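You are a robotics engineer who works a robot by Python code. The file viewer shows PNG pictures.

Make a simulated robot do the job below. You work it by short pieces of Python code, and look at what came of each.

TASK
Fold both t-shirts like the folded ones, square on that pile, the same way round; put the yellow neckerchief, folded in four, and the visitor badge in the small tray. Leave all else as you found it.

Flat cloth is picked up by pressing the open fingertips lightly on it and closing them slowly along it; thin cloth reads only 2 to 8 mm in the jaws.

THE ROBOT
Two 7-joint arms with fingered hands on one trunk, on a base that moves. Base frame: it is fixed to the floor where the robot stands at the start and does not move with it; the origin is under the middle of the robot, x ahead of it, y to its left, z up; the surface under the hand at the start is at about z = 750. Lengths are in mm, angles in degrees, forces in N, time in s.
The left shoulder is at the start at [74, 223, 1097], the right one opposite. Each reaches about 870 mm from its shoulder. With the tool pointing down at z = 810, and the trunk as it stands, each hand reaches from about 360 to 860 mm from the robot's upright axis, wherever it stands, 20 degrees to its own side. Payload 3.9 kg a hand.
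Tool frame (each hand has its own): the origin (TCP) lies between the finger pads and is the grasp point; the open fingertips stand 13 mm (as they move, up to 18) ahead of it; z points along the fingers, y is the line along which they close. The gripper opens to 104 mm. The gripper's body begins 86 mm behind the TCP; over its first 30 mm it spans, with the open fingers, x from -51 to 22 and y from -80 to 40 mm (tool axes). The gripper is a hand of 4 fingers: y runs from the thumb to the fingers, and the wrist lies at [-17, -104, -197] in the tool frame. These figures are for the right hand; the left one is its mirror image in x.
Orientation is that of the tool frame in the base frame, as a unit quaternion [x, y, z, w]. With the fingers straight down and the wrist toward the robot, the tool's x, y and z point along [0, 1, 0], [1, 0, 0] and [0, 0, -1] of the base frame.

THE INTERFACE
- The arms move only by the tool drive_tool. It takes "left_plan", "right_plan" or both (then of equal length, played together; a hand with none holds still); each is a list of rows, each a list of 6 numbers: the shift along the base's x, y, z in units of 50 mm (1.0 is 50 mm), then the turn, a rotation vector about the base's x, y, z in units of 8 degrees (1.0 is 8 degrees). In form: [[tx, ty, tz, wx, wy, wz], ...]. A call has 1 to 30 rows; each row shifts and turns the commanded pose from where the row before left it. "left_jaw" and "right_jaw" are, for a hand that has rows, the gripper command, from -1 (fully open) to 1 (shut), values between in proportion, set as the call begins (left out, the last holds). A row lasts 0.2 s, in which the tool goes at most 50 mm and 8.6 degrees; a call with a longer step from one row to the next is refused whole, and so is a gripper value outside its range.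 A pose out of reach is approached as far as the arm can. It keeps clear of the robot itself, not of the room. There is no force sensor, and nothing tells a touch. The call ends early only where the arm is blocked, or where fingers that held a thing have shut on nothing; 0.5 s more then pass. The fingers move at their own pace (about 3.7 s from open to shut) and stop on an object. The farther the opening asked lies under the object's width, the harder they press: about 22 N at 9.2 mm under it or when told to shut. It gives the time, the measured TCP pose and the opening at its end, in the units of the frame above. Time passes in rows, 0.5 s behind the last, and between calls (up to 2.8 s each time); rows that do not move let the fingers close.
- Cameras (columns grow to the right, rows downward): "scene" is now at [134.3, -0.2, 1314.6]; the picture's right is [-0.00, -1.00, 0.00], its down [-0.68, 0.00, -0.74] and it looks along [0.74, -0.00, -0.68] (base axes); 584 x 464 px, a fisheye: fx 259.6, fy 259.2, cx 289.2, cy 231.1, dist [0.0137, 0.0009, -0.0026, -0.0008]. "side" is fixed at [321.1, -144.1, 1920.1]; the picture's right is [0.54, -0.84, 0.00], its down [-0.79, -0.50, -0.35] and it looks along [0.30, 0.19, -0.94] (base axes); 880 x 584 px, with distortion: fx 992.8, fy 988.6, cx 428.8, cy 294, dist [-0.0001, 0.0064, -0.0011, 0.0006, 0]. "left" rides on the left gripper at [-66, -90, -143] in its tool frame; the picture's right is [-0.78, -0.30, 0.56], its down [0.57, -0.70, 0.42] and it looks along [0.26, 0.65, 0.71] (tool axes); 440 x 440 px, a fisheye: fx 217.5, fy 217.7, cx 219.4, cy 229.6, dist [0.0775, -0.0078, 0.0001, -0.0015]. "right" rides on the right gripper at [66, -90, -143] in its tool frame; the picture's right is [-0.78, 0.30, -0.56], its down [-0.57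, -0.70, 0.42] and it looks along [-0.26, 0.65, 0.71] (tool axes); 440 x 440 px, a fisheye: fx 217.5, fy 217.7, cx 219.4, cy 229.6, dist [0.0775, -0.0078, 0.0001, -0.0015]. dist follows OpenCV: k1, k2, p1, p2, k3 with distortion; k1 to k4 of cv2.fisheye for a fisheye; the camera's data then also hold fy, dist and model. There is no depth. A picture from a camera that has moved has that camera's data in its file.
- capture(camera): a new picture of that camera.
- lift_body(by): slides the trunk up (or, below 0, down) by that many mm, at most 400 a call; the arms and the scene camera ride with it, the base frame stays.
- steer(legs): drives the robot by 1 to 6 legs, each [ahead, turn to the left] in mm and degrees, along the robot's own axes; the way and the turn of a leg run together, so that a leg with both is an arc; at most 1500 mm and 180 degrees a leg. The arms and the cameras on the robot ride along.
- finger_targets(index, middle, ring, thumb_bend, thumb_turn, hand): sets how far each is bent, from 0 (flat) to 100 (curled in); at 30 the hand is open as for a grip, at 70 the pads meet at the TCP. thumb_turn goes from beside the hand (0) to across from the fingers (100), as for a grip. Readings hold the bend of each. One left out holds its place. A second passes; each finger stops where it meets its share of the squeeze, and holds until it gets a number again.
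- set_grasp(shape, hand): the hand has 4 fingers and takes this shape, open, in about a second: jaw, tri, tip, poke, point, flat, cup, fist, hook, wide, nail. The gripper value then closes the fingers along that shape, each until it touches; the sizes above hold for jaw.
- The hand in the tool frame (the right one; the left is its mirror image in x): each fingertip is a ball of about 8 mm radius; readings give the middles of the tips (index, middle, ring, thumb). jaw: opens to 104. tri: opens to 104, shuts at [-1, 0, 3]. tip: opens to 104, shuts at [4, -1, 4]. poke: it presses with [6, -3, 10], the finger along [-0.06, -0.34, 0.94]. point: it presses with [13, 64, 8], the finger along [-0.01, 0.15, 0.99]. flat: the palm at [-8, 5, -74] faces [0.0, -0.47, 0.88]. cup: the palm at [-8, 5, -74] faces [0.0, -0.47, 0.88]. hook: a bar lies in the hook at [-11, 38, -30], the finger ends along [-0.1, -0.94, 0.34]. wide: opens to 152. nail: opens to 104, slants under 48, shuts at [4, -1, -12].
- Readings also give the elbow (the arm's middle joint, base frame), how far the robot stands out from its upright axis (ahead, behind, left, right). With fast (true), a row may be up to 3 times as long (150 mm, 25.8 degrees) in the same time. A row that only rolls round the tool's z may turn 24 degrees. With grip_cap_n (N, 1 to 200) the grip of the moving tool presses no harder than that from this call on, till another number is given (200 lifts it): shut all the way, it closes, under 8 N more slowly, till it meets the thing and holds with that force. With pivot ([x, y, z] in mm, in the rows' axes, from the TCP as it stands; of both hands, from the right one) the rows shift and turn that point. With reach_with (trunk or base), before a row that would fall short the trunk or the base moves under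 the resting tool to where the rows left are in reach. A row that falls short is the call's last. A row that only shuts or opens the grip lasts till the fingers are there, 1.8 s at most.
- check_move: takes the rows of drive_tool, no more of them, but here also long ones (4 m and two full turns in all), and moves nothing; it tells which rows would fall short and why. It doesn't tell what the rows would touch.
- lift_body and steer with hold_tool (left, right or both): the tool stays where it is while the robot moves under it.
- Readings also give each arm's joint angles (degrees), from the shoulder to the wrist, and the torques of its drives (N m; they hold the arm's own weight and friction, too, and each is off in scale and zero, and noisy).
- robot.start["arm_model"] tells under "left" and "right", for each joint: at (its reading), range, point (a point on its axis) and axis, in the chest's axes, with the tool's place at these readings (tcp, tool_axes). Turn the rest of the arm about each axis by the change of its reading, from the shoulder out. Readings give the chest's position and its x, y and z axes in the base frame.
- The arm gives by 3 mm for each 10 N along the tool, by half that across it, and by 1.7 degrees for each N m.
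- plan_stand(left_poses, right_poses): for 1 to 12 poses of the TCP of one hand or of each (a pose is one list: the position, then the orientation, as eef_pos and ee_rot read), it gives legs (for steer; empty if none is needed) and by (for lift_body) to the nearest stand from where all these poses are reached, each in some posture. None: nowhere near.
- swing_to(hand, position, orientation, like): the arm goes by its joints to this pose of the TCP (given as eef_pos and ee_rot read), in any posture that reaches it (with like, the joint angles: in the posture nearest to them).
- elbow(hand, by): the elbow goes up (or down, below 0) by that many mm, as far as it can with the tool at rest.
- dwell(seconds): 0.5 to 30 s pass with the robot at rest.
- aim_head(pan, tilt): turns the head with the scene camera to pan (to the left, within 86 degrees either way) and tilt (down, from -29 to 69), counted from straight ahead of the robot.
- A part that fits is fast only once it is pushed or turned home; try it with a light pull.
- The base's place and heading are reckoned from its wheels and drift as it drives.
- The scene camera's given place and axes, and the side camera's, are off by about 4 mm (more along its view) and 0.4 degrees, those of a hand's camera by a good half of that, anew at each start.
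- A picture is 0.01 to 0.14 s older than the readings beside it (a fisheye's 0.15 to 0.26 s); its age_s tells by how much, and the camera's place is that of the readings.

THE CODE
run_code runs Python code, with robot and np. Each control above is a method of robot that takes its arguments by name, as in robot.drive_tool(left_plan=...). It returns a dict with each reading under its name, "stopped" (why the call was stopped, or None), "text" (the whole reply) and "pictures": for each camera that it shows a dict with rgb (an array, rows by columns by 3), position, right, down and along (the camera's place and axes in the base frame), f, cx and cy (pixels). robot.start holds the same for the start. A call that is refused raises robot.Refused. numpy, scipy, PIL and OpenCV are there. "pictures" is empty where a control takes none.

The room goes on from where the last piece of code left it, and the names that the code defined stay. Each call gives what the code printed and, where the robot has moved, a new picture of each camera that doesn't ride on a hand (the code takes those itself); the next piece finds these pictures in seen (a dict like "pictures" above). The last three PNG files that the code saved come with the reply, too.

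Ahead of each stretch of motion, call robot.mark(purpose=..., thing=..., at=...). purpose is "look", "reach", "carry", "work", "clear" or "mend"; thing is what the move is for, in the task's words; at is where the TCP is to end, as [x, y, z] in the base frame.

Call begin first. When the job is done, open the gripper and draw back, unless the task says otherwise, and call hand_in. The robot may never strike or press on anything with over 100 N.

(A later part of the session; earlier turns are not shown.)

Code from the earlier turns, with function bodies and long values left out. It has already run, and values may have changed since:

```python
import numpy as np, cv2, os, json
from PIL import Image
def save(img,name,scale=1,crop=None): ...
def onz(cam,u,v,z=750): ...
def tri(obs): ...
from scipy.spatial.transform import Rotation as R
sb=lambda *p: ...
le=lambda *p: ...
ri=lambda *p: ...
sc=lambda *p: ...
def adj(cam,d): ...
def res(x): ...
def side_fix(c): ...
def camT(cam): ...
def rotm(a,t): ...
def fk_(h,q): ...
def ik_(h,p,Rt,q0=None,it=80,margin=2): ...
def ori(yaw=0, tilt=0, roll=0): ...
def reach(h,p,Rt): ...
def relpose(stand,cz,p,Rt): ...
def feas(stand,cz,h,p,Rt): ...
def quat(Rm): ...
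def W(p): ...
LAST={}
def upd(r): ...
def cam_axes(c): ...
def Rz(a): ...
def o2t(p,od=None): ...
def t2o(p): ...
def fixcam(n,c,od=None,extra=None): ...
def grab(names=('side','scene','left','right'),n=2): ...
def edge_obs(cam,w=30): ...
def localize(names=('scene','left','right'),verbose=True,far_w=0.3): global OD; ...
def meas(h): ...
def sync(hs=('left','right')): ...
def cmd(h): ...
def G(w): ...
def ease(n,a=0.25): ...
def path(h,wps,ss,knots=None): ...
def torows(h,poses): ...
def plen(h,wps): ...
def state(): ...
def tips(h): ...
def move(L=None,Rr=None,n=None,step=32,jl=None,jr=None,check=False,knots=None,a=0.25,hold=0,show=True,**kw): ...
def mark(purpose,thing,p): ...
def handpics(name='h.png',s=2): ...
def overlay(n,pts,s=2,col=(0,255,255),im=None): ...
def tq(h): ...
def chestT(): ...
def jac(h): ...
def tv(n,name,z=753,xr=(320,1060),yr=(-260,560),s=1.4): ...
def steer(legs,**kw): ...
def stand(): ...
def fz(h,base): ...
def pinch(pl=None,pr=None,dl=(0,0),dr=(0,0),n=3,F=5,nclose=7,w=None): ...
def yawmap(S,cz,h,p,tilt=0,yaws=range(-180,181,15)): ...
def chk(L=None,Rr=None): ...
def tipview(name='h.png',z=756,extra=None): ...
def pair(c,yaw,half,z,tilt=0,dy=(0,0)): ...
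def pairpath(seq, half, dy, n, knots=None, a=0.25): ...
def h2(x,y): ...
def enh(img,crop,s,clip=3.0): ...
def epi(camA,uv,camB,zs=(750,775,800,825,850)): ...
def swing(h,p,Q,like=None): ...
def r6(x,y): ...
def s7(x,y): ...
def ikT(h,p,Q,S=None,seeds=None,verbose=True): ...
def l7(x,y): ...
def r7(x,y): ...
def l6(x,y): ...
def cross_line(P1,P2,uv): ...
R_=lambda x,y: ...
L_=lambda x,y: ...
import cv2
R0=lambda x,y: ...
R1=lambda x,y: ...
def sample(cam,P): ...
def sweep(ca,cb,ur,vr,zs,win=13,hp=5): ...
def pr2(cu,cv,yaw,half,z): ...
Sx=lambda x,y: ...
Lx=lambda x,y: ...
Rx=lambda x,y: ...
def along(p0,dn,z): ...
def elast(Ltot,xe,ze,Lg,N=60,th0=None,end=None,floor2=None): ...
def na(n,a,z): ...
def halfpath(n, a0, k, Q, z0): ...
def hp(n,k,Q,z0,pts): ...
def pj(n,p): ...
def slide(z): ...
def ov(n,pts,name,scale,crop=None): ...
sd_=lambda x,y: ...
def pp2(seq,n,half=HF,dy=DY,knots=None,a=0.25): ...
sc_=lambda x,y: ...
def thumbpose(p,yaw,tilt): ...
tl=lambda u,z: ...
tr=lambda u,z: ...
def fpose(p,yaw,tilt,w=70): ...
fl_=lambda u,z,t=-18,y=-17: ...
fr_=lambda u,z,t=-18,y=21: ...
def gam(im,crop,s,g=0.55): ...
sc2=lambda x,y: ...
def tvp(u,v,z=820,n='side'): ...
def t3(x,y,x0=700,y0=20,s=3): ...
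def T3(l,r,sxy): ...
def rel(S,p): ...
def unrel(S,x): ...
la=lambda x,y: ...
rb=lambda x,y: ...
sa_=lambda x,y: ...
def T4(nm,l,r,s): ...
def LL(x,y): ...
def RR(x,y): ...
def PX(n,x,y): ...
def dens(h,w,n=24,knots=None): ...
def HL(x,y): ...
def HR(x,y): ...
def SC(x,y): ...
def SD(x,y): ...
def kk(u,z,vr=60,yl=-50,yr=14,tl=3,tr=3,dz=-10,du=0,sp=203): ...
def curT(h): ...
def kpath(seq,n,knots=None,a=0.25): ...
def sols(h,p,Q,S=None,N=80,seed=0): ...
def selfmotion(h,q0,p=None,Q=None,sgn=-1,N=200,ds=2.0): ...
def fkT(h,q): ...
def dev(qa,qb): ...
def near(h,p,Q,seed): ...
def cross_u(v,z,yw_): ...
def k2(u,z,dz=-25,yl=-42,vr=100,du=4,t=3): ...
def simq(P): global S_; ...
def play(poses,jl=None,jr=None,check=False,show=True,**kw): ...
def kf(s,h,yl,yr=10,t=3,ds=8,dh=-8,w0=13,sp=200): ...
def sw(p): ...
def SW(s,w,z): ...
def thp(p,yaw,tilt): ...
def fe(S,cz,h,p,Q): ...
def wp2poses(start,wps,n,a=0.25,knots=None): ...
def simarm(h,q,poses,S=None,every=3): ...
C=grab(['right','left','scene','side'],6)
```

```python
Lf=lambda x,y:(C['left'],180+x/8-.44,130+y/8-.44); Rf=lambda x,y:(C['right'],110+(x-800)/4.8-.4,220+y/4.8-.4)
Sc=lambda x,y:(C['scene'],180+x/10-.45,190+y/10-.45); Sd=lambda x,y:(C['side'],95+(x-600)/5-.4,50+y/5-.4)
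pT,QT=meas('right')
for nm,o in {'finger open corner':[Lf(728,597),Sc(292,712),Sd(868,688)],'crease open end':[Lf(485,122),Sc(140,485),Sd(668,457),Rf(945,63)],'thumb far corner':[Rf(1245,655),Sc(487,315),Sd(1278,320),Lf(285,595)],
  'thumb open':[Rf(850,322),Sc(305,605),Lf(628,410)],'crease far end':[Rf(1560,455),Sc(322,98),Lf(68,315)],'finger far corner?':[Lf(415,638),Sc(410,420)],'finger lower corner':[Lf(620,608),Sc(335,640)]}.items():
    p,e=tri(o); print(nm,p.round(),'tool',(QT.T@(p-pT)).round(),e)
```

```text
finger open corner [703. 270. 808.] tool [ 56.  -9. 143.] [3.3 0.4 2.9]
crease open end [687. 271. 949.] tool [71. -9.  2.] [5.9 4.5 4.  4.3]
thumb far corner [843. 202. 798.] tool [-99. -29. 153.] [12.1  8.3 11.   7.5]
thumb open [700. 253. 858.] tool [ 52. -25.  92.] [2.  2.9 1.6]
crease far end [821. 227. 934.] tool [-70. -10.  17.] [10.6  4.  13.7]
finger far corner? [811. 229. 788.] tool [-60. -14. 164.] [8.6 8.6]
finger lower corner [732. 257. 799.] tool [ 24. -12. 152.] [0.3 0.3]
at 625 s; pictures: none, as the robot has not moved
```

```python
tv('side','t2.png',z=778,xr=(330,740),yr=(-500,-200),s=2.6)
def armpts(h,q,S=None):
    S=stand() if S is None else S; Z=R.from_euler('z',S[2],degrees=True).as_matrix(); t,Rm,pts,axs=fk_(h,np.array(q,float))
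    return pts@Z.T+[S[0],S[1],S[3]],axs@Z.T
def simwall(h,q,poses,every=3):
    S=stand(); q=np.array(q,float); o=[]
    for p,Q in poses:
        a=relpose(S[:3],S[3],np.array(p,float),Q); q,e,_=ik_(h,a[0],a[1],q,80,margin=1); P_,A_=armpts(h,q,S)
        ext=[min(P_[i,1]-hl*abs(A_[i,1])-rr*np.sqrt(1-A_[i,1]**2),P_[i,1]-rr) for i,hl,rr in((3,65,60),(5,50,40),(6,55,45))]
        o.append(np.r_[p,q,e,P_[3],ext])
    o=np.array(o); print(o[np.unique(np.r_[np.arange(0,len(o),every),len(o)-1])].round()); return q
carry=[[765,120,965,55,2],[750,-120,975,25,3],[680,-320,975,5,5],[560,-358,968,0,5],[440,-358,960,0,5],[395,-358,935,0,5]]
lay=[[400,-358,905,0,4],[440,-358,870,0,0],[490,-358,820,0,-6],[535,-358,778,0,-10]]
q1=simwall('right',LAST['right_joint angles'],wp2poses(curT('right'),carry,30))
q2=simwall('right',q1,wp2poses(carry[-1],lay,14))
```

```text
[[ 758.  250.  952.   66.    1.  -53.   61.   69.  -61.  -24.    0.  454.  -67. 1140. -149.   81.  106.]
 [ 762.  200.  958.   61.    9.  -53.   72.   65.  -62.  -17.    0.  446. -112. 1125. -196.   31.   56.]
 [ 765.  108.  966.   54.   21.  -49.   85.   60.  -63.   -7.    0.  418. -179. 1109. -264.  -54.  -30.]
 [ 761.    4.  972.   46.   33.  -43.   95.   56.  -64.    1.    0.  376. -237. 1099. -323. -146. -123.]
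 [ 752. -100.  975.   39.   42.  -37.  100.   54.  -63.    7.    0.  331. -280. 1099. -365. -231. -211.]
 [ 732. -214.  975.   31.   52.  -28.  102.   55.  -61.    9.    0.  280. -314. 1107. -399. -323. -306.]
 [ 688. -312.  975.   19.   61.  -19.  104.   58.  -57.   10.    0.  220. -338. 1120. -421. -399. -386.]
 [ 591. -355.  970.   -6.   70.   -2.  116.   60.  -51.   13.    0.  119. -347. 1146. -427. -430. -418.]
 [ 479. -358.  964.  -38.   66.   22.  130.   64.  -47.    6.    0.   12. -311. 1165. -391. -429. -420.]
 [ 413. -358.  948.  -51.   57.   30.  135.   68.  -45.   -4.    0.  -42. -269. 1169. -351. -428. -420.]
 [ 395. -358.  935.  -54.   55.   30.  135.   68.  -43.   -8.    0.  -54. -256. 1170. -339. -430. -420.]]
[[ 395. -358.  929.  -54.   55.   29.  134.   67.  -43.   -8.    0.  -53. -256. 1168. -340. -430. -420.]
 [ 413. -358.  890.  -47.   57.   19.  129.   61.  -42.   -4.    0.  -30. -272. 1152. -358. -427. -420.]
 [ 458. -358.  853.  -31.   61.    5.  121.   54.  -45.    3.    0.   24. -301. 1127. -387. -427. -420.]
 [ 497. -358.  813.  -16.   60.   -8.  110.   51.  -49.    5.    0.   79. -313. 1100. -399. -428. -420.]
 [ 531. -358.  782.   -5.   56.  -16.  100.   50.  -51.    5.    0.  126. -311. 1077. -398. -427. -420.]
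 [ 535. -358.  778.   -4.   55.  -17.   99.   50.  -51.    4.    0.  131. -310. 1075. -397. -428. -420.]]
at 625 s; pictures: t2.png
```

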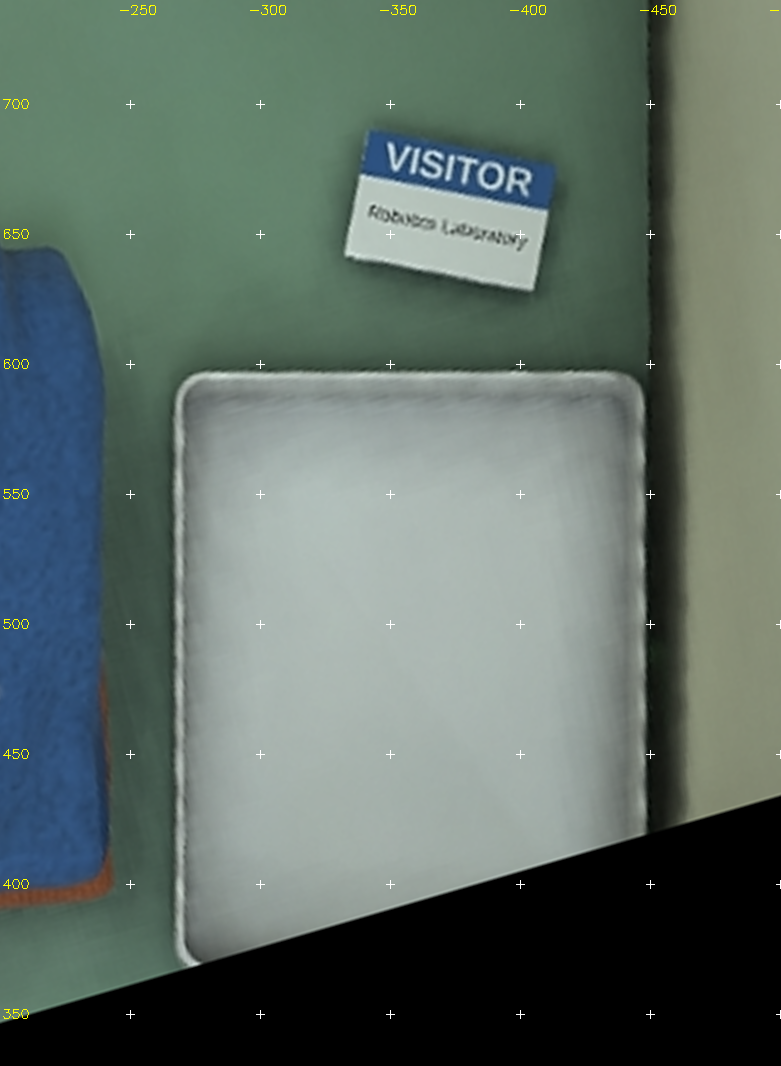

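```python
r=upd(robot.elbow(hand='right',by=-32)); print(LAST['right_joint angles'])
c1=[[762,120,965,55,2],[748,-110,975,25,3],[700,-270,975,8,4]]
PR=wp2poses(curT('right'),c1,19)
r=play({'right':PR},check=True); simwall('right',LAST['right_joint angles'],PR,every=6)
if 'every row' in r['text']:
    mark('carry','yellow neckerchief',[535,-356,780]); play({'right':PR}); print(o2t(LAST['right_elbow']))
    C=grab(['right'],1); save(C['right']['rgb'],'h.png',2)
```

```text
[59.6, -10.4, -36.1, 56.6, 51.5, -69.9, -31.5]
every row is in reach
right fingertips at the last pose, as now bent (base frame): [[747.0, -58.0, 972.0], [752.0, -76.0, 972.0], [759.0, -93.0, 975.0], [736.0, -71.0, 973.0]]
[[ 758.  249.  952.   58.   -9.  -36.   59.   51.  -70.  -30.    0.  432.  -29. 1109. -118.   78.  105.]
 [ 761.   77.  968.   41.    7.  -29.   87.   41.  -78.  -16.    0.  386. -126. 1049. -213.  -82.  -58.]
 [ 746. -126.  975.   29.   20.  -14.   99.   36.  -80.   -7.    0.  326. -195. 1026. -280. -246. -230.]
 [ 700. -270.  975.   20.   28.   -1.  103.   36.  -79.   -6.    0.  274. -232. 1020. -319. -356. -348.]]
left [674.7 464.6 965.1] err [-0.1 -0.5  1. ] rot err 0.1 w 23.4 q [-19.7, 117.5, -7.4, 105.9, 160.8, -38.0, -79.8] tq [8.3, 11.06, 6.99, -2.6, 0.03, 0.05, 0.04]
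right [ 699.2 -270.4  976.4] err [-0.8 -0.4  1.4] rot err 0.3 w 0.0 q [20.9, 49.8, -15.8, 104.8, 49.9, -65.5, 8.6] tq [12.15, 7.58, 7.47, 5.88, -1.13, 0.72, 0.1]
[ 243.71 -310.35 1081.8 ]
at 631 s; pictures: scene, side, h.png
```

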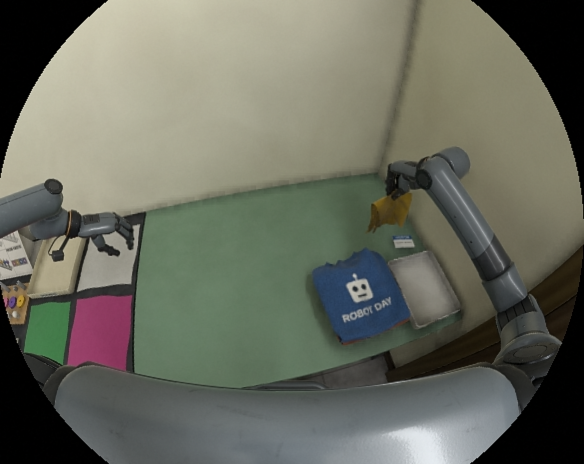

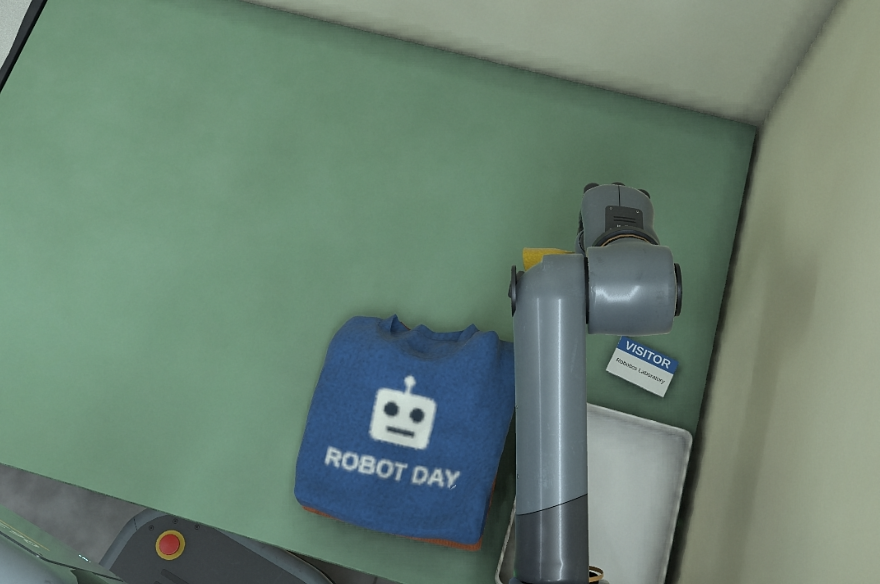

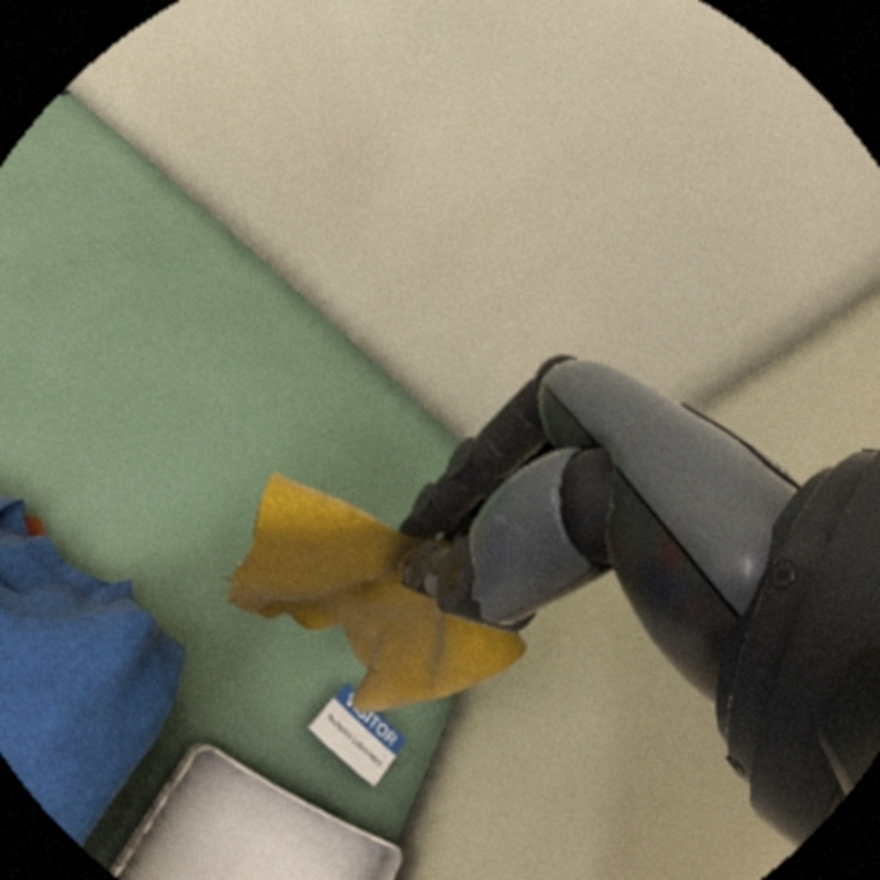

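```python
C=grab(['side'],1)
P_,A_=armpts('right',LAST['right_joint angles']); print(P_.round(),A_.round(2))
for px in[(682,290),(672,250),(672,332),(510,290)]: print(px,onz(C['side'],*px,P_[6,2]).round())
print('wall base',[onz(C['side'],*px,750).round() for px in[(759,127),(730,270),(700,440)]])
print(selfmotion('right',LAST['right_joint angles'],sgn=-1,N=40,ds=2.5)[::6].round())
```

```text
[[ 186.  -13. 1248.]
 [ 178.  -82. 1249.]
 [ 188. -151. 1198.]
 [ 243. -310. 1082.]
 [ 355. -304. 1096.]
 [ 585. -303. 1166.]
 [ 621. -298. 1124.]] [[-0.21 -0.93  0.3 ]
 [-0.93  0.11 -0.34]
 [ 0.13 -0.8  -0.59]
 [-0.07 -0.6   0.8 ]
 [ 0.92  0.26  0.28]
 [ 0.24 -0.96  0.1 ]
 [ 0.65  0.09 -0.76]]
(682, 290) [ 616. -348. 1124.]
(672, 250) [ 650. -333. 1124.]
(672, 332) [ 576. -348. 1124.]
(510, 290) [ 575. -207. 1124.]
wall base [array([1039., -458.,  750.]), array([ 824., -457.,  750.]), array([ 597., -462.,  750.])]
[[  21.   50.  -16.  105.   50.  -66.    9.  192. -430. -166.]
 [  20.   41.   -9.  104.   45.  -72.    3.  196. -400. -196.]
 [  20.   31.   -3.  103.   39.  -77.   -3.  201. -364. -220.]
 [  21.   22.    3.  102.   32.  -82.   -9.  210. -325. -236.]
 [  23.   14.    9.  101.   26.  -86.  -16.  220. -285. -244.]
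 [  26.    5.   15.  100.   18.  -89.  -23.  232. -245. -244.]
 [  30.   -2.   22.   99.   11.  -91.  -30.  244. -208. -237.]]
at 632 s; pictures: none, as the robot has not moved
```

```python
r=upd(robot.elbow(hand='right',by=-72)); print(LAST['right_joint angles'])
c2=[[665,-335,972,2,4],[560,-354,965,0,4],[450,-354,955,0,4],[405,-354,938,0,4]]
PR=wp2poses(curT('right'),c2,16,a=0.3)
r=play({'right':PR},check=True); simwall('right',LAST['right_joint angles'],PR,every=5)
if 'every row' in r['text']:
    play({'right':PR}); print(o2t(LAST['right_elbow']))
    C=grab(['right','scene','side'],2); save(C['right']['rgb'],'h.png',2); Image.fromarray(gam(C['scene']['rgb'],(370,220,510,350),7,0.7)).save('c.png')
```

```text
[20.6, 25.0, 1.3, 102.6, 34.8, -80.6, -8.0]
every row is in reach
right fingertips at the last pose, as now bent (base frame): [[488.0, -222.0, 935.0], [491.0, -240.0, 935.0], [495.0, -257.0, 938.0], [476.0, -233.0, 936.0]]
[[ 698. -278.  975.   21.   25.    2.  102.   35.  -81.   -8.    0.  277. -223. 1015. -310. -363. -354.]
 [ 632. -346.  970.   11.   28.   11.  108.   37.  -82.  -10.    0.  226. -235. 1007. -323. -420. -409.]
 [ 491. -354.  960.  -11.   24.   25.  129.   45.  -85.  -16.    0.  110. -201.  990. -289. -430. -416.]
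 [ 405. -354.  938.  -25.   18.   33.  136.   52.  -83.  -25.    0.   44. -154.  995. -241. -433. -416.]]
left [674.6 464.4 965.2] err [-0.3 -0.6  1.1] rot err 0.1 w 23.4 q [-19.7, 117.5, -7.4, 105.9, 160.8, -38.0, -79.8] tq [8.4, 11.52, 6.89, -2.52, 0.06, 0.08, 0.04]
right [ 404.  -355.2  938.9] err [-1.  -1.2  0.9] rot err 0.3 w 0.0 q [-25.2, 18.2, 33.0, 135.8, 51.9, -82.5, -24.4] tq [0.37, 5.43, 3.94, 7.6, -0.6, 0.61, 0.14]
[  41.46 -154.27  995.9 ]
at 638 s; pictures: scene, side, h.png, c.png
```

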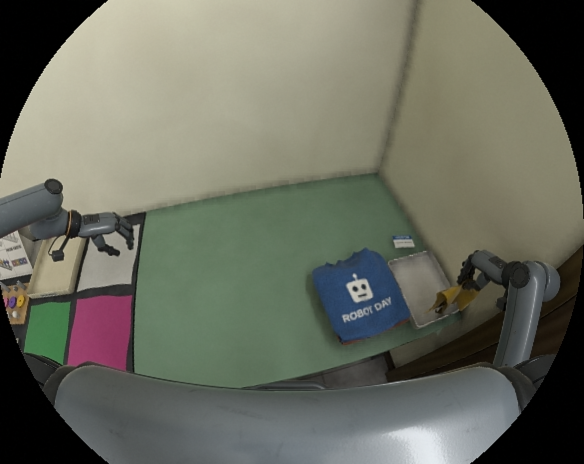

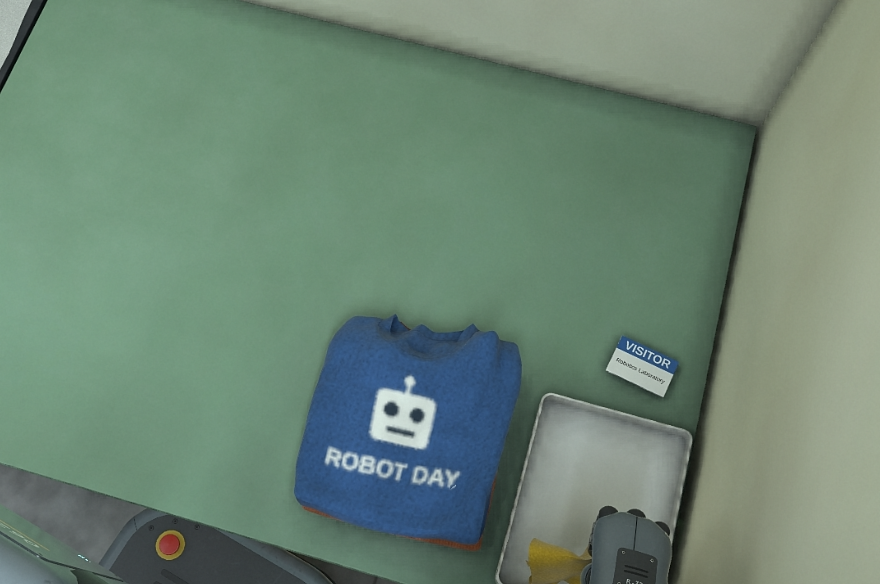

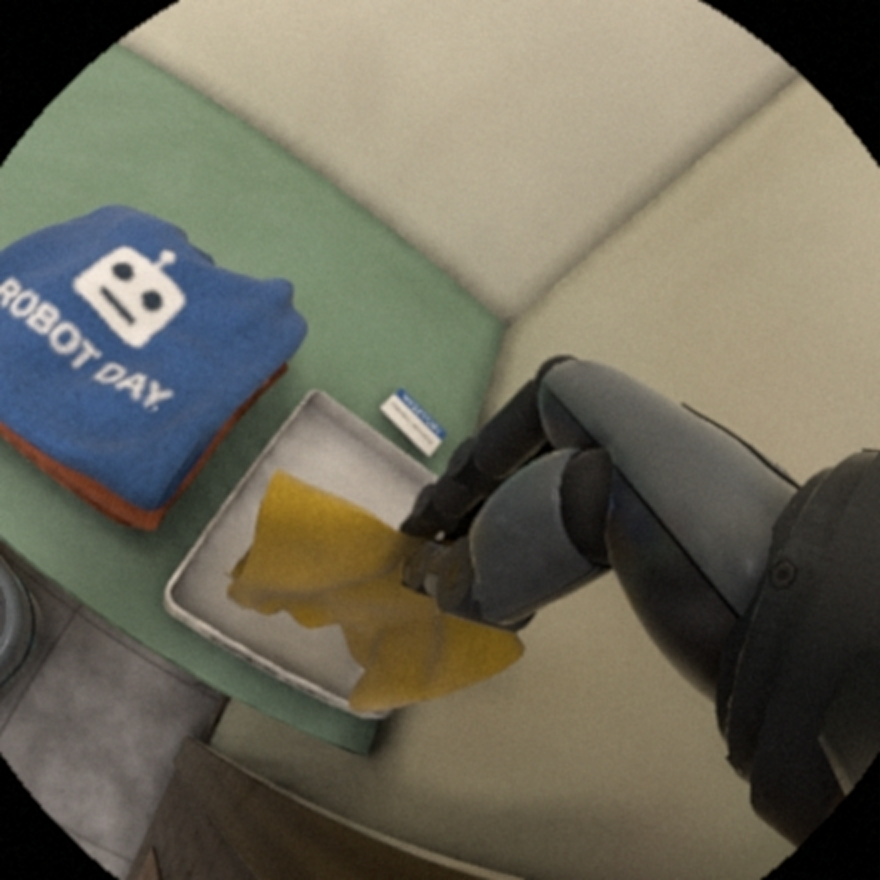

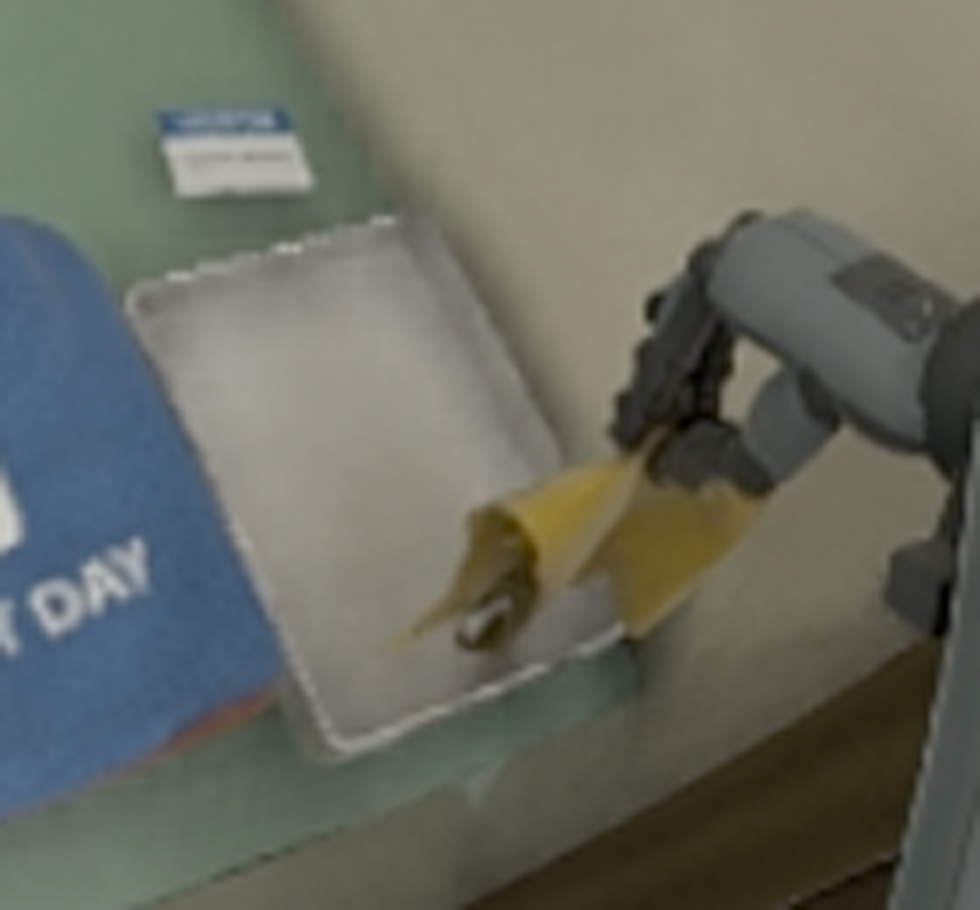

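```python
Rf=lambda x,y:(C['right'],x/2-.25,y/2-.25); Sc=lambda x,y:(C['scene'],370+x/7-.43,220+y/7-.43)
pT,QT=meas('right')
for nm,o in {'thumb right corner':[Rf(353,710),Sc(635,640)],'crease right end':[Rf(522,640),Sc(770,500)],'crease left end':[Rf(277,473),Sc(480,510),(C['side'],530,541)],'thumb left':[Rf(230,597),Sc(490,650)],'finger left':[Rf(226,577),Sc(392,650)]}.items():
    p,e=tri(o); print(nm,p.round(),'tool',(QT.T@(p-pT)).round(),e)
for nm,a,b in[('NL',(166,607),(337,755)),('FL',(315,390),(125,297)),('NR',(380,716),None)]:
    print(nm,onz(*Rf(*a),781).round(),None if b is None else onz(*Sc(*b),778).round(),None if b is None else tri([Rf(*a),Sc(*b)])[0].round())
tv('right','t3.png',z=781,xr=(320,740),yr=(-500,-200),s=2.6)
```

```text
thumb right corner [ 351. -397.  827.] tool [-42. -60. 108.] [0.2 0.2]
crease right end [ 359. -371.  973.] tool [-16. -42. -37.] [8.8 8.8]
crease left end [ 406. -288.  912.] tool [67.  0. 26.] [1.4 1.6 2.3]
thumb left [ 367. -303.  859.] tool [ 53. -43.  77.] [0.5 0.5]
finger left [ 392. -297.  805.] tool [ 58. -22. 132.] [0.1 0.1]
NL [ 361. -275.  781.] [ 364. -270.  778.] [ 364. -275.  769.]
FL [ 588. -273.  781.] [ 591. -268.  778.] [ 594. -272.  773.]
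NR [ 364. -438.  781.] None None
at 638 s; pictures: t3.png
```

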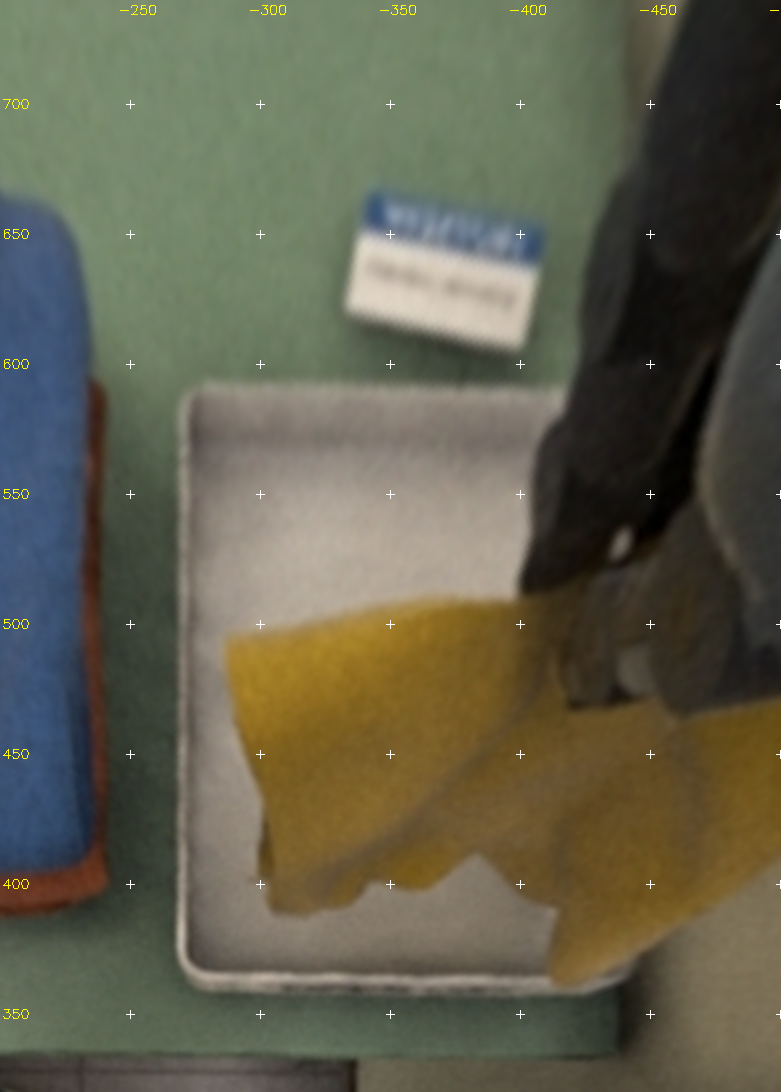

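```python
C=grab(['right','scene','side'],10)
def enh(n,cr,s):
    x=C[n]['rgb'][cr[1]:cr[3],cr[0]:cr[2]].astype(np.float32)
    x=cv2.resize(x,None,fx=s,fy=s,interpolation=cv2.INTER_LANCZOS4); x=x+0.8*(x-cv2.GaussianBlur(x,(0,0),1.3*s))
    x=(x-np.percentile(x,0.5))/(np.percentile(x,99.7)-np.percentile(x,0.5)); return (np.clip(x,0,1)**0.75*255).astype(np.uint8)
Image.fromarray(enh('scene',(418,272,488,322),18)).save('c.png')
Image.fromarray(enh('right',(105,228,270,362),7)).save('h.png')
```

```text
at 638 s; pictures: c.png, h.png
```

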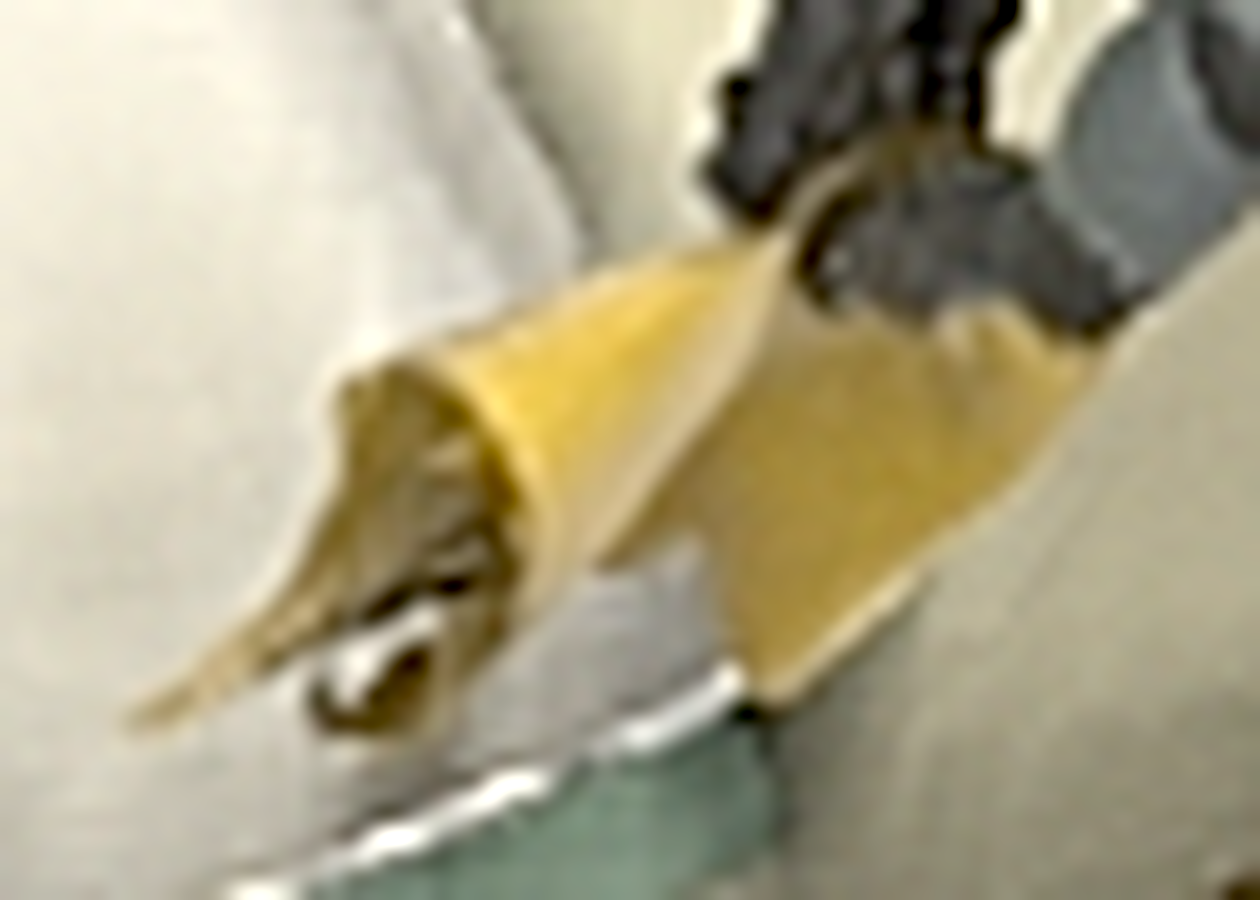

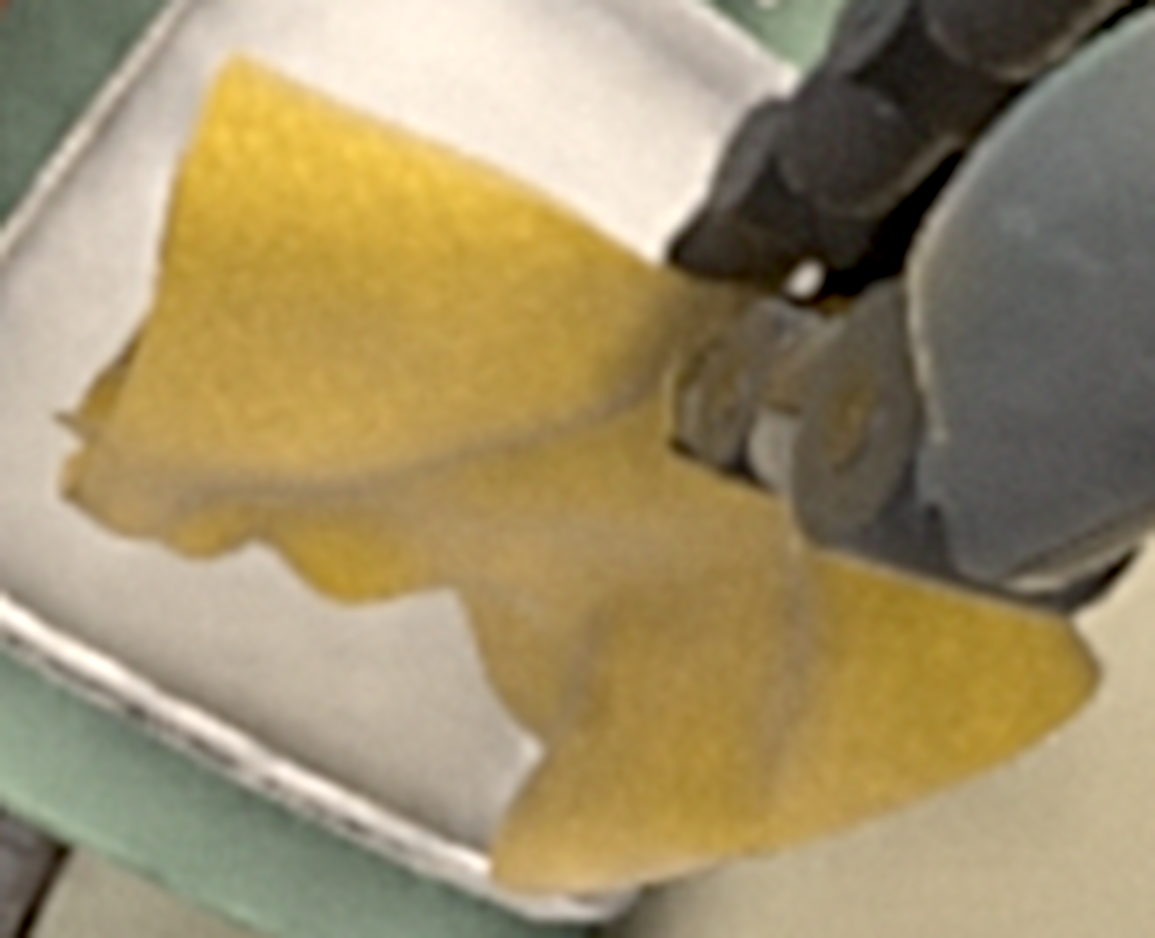

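```python
lay=[[426,-354,906,0,3],[460,-354,866,0,1],[502,-354,820,0,-2],[538,-354,790,0,-4]]
PR=wp2poses(curT('right'),lay,15)
r=play({'right':PR},check=True); simwall('right',LAST['right_joint angles'],PR,every=5)
if 'every row' in r['text']:
    play({'right':PR}); print(o2t(LAST['right_elbow']))
    C=grab(['right','scene','side'],2); save(C['right']['rgb'],'h.png',2); Image.fromarray(gam(C['scene']['rgb'],(370,220,510,350),7,0.7)).save('c.png')
```

```text
every row is in reach
right fingertips at the last pose, as now bent (base frame): [[615.0, -185.0, 787.0], [619.0, -202.0, 787.0], [623.0, -220.0, 790.0], [603.0, -195.0, 790.0]]
[[ 407. -354.  934.  -25.   18.   32.  135.   51.  -82.  -24.    0.   43. -155.  996. -242. -433. -416.]
 [ 450. -354.  877.  -20.   18.   23.  125.   43.  -77.  -25.    0.   72. -160.  986. -249. -433. -415.]
 [ 505. -354.  817.  -10.   19.   15.  110.   35.  -72.  -23.    0.  121. -174.  977. -261. -432. -416.]
 [ 538. -354.  790.   -4.   19.   11.  101.   32.  -69.  -23.    0.  154. -181.  976. -267. -432. -416.]]
left [674.9 464.4 965.1] err [ 0.  -0.6  1. ] rot err 0.1 w 23.4 q [-19.8, 117.4, -7.3, 105.9, 160.6, -37.9, -79.7] tq [8.15, 10.61, 6.91, -2.61, 0.02, 0.04, 0.04]
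right [ 537.4 -354.4  790.2] err [-0.6 -0.4  0.2] rot err 0.3 w 0.0 q [-4.3, 19.3, 11.5, 100.7, 32.3, -69.3, -22.4] tq [6.55, 6.07, 3.21, 8.96, -0.83, 0.6, 0.1]
[ 153.37 -180.61  976.  ]
at 641 s; pictures: scene, side, h.png, c.png
```

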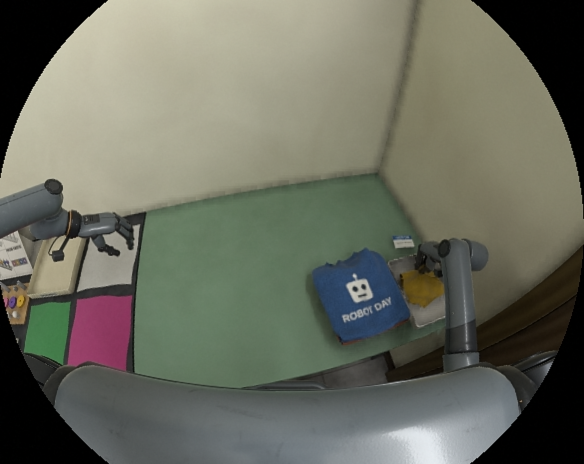

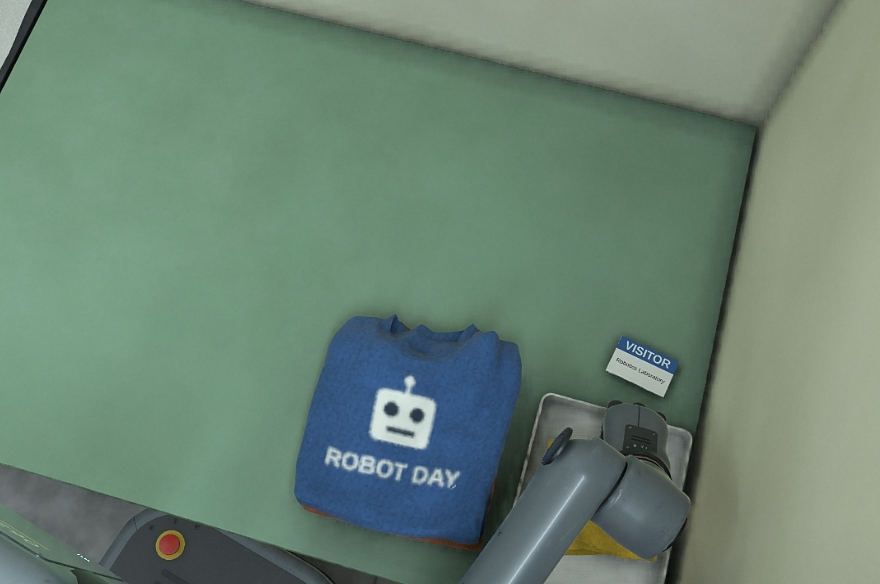

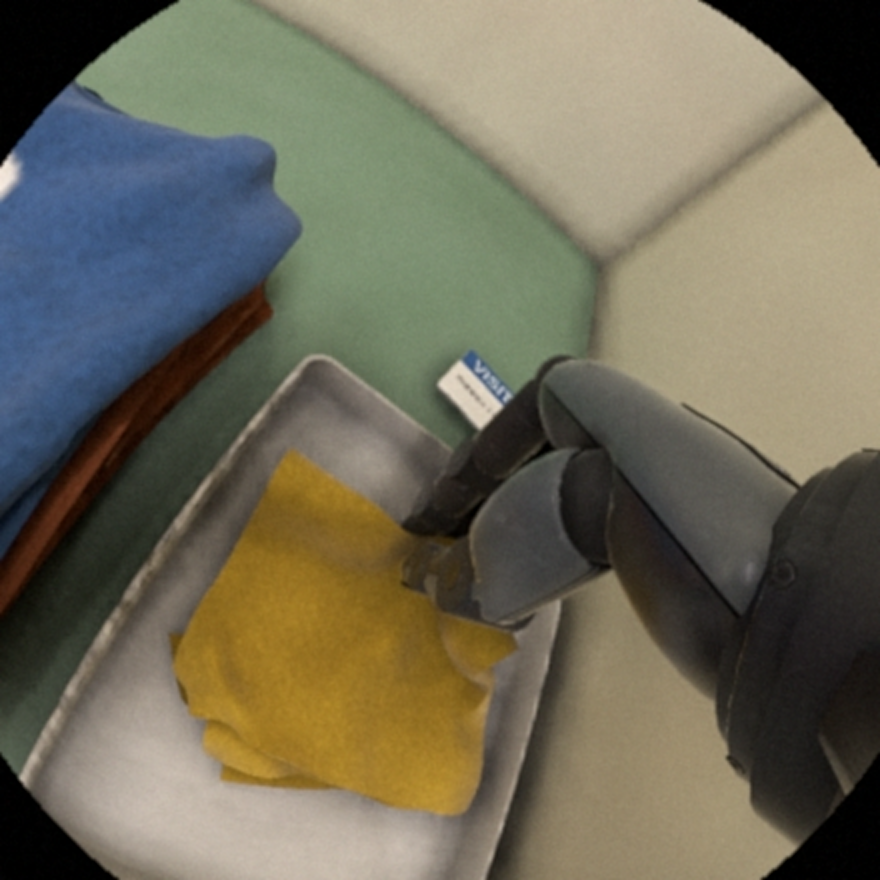

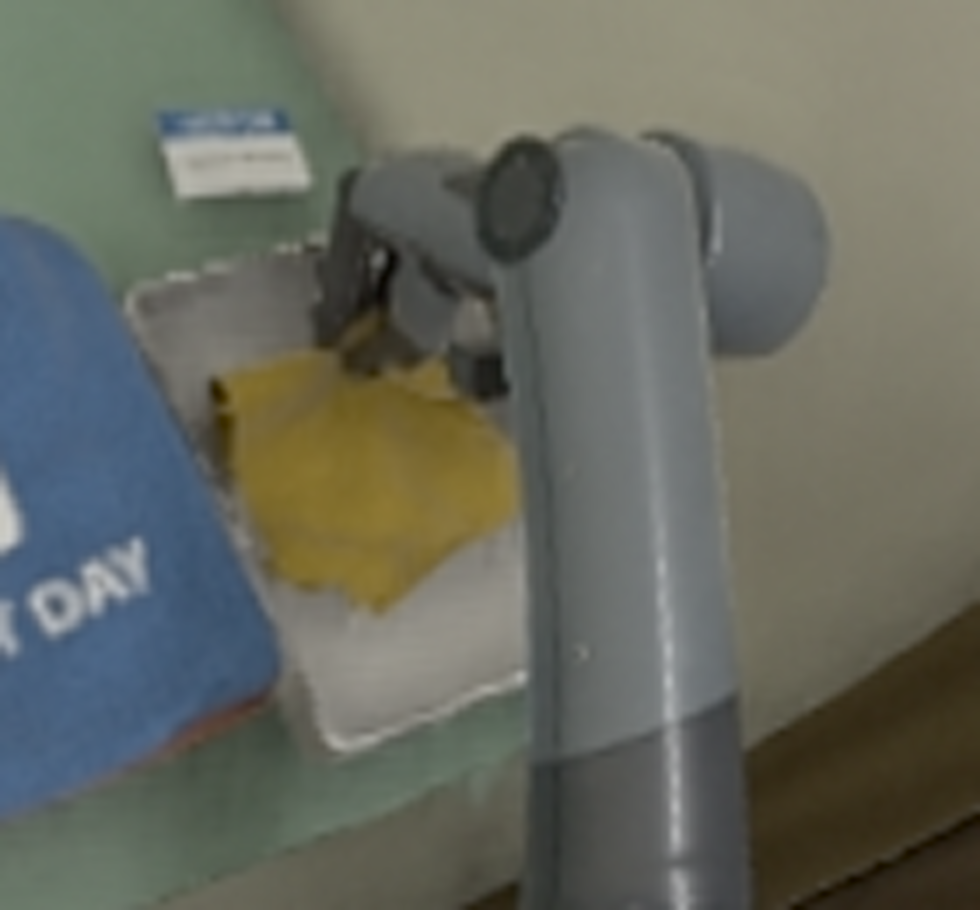

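```python
C=grab(['right','scene','side'],6)
tv('right','t3.png',z=762,xr=(350,610),yr=(-470,-250),s=4)
Image.fromarray(enh('right',(70,215,275,420),5)).save('h.png')
Image.fromarray(enh('scene',(392,258,452,318),15)).save('c.png')
```

```text
at 641 s; pictures: t3.png, h.png, c.png
```

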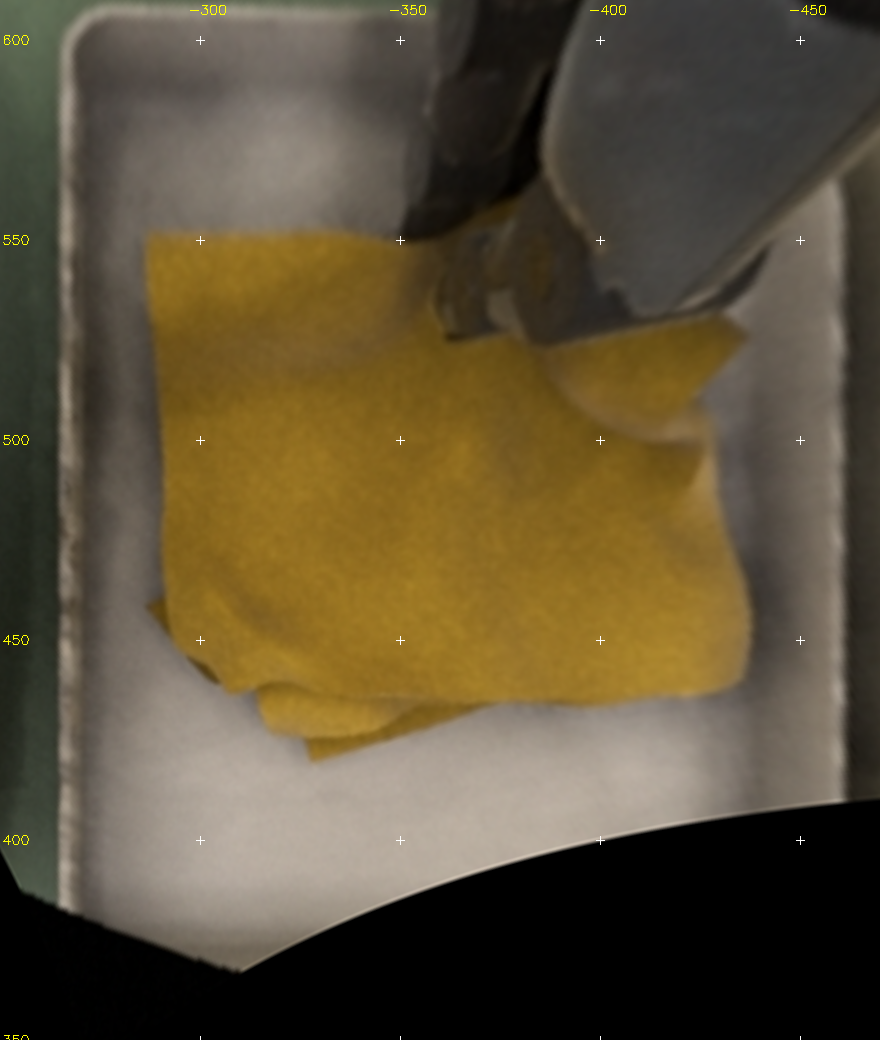

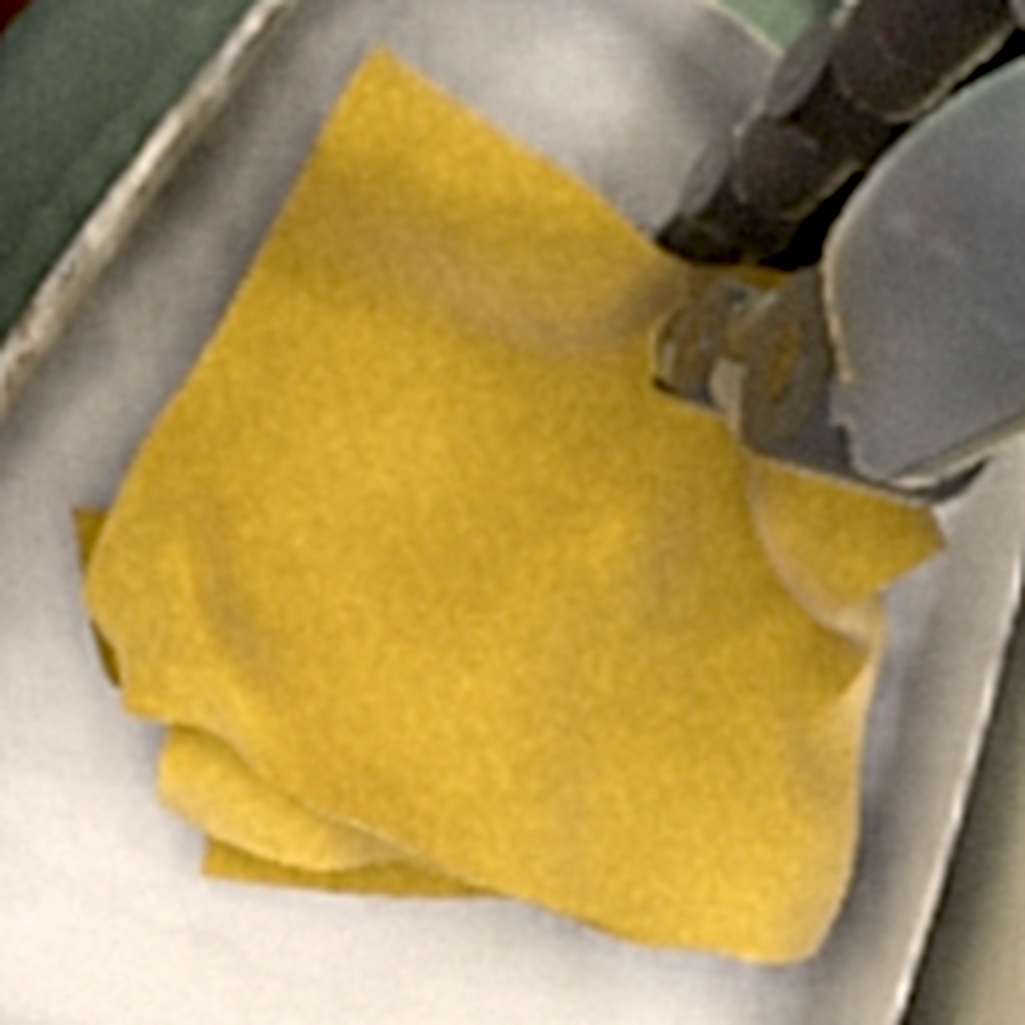

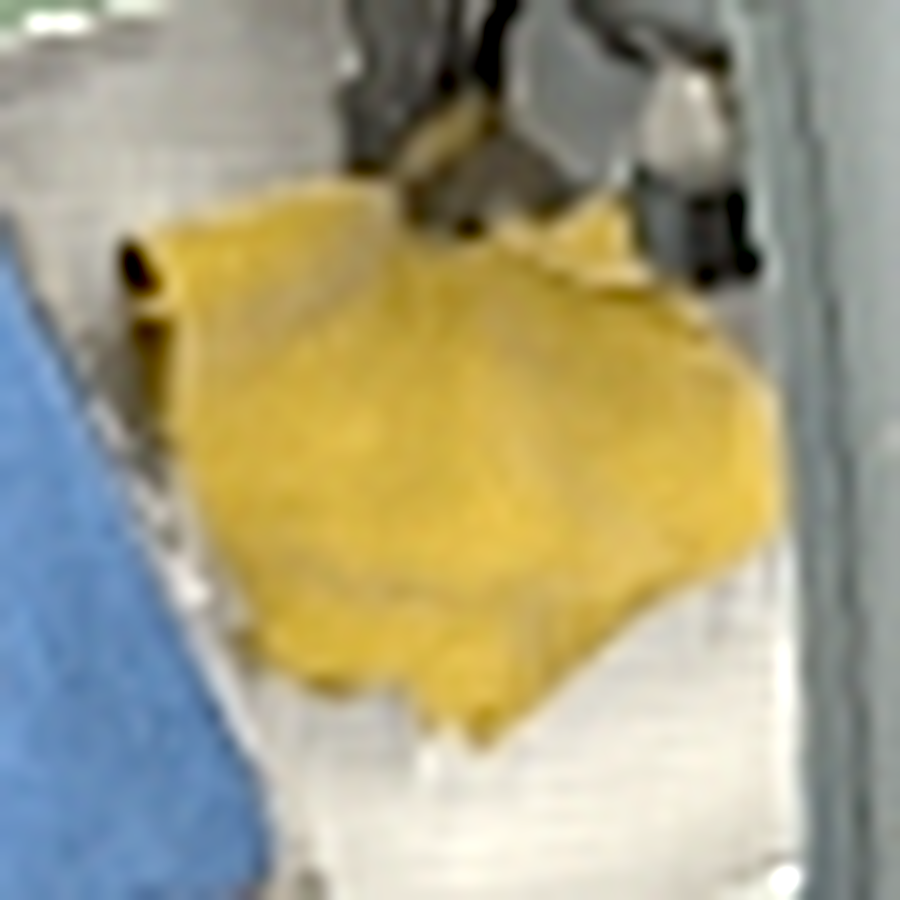

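```python
mark('clear','yellow neckerchief',[540,-354,800])
move(Rr=[([542,-354,789],ori(0,-1))],n=2,show=False)
move(Rr=[([542,-354,792],ori(0,1))],n=2,jr=G(44),hold=5)
C=grab(['right','scene'],3)
Image.fromarray(enh('right',(70,215,275,420),5)).save('h.png')
Image.fromarray(enh('scene',(392,258,452,318),15)).save('c.png')
```

```text
left [674.7 464.4 965.1] err [-0.2 -0.7  1. ] rot err 0.1 w 23.4 q [-19.8, 117.4, -7.3, 105.9, 160.6, -37.9, -79.7] tq [8.28, 11.16, 6.91, -2.64, 0.05, 0.06, 0.04]
right [ 540.7 -354.7  793. ] err [-1.3 -0.7  1. ] rot err 0.2 w 43.6 q [-6.4, 18.0, 12.9, 102.4, 34.6, -64.6, -25.1] tq [6.3, 5.98, 2.82, 8.74, -0.77, 0.62, 0.05]
at 643 s; pictures: scene, side, h.png, c.png
```

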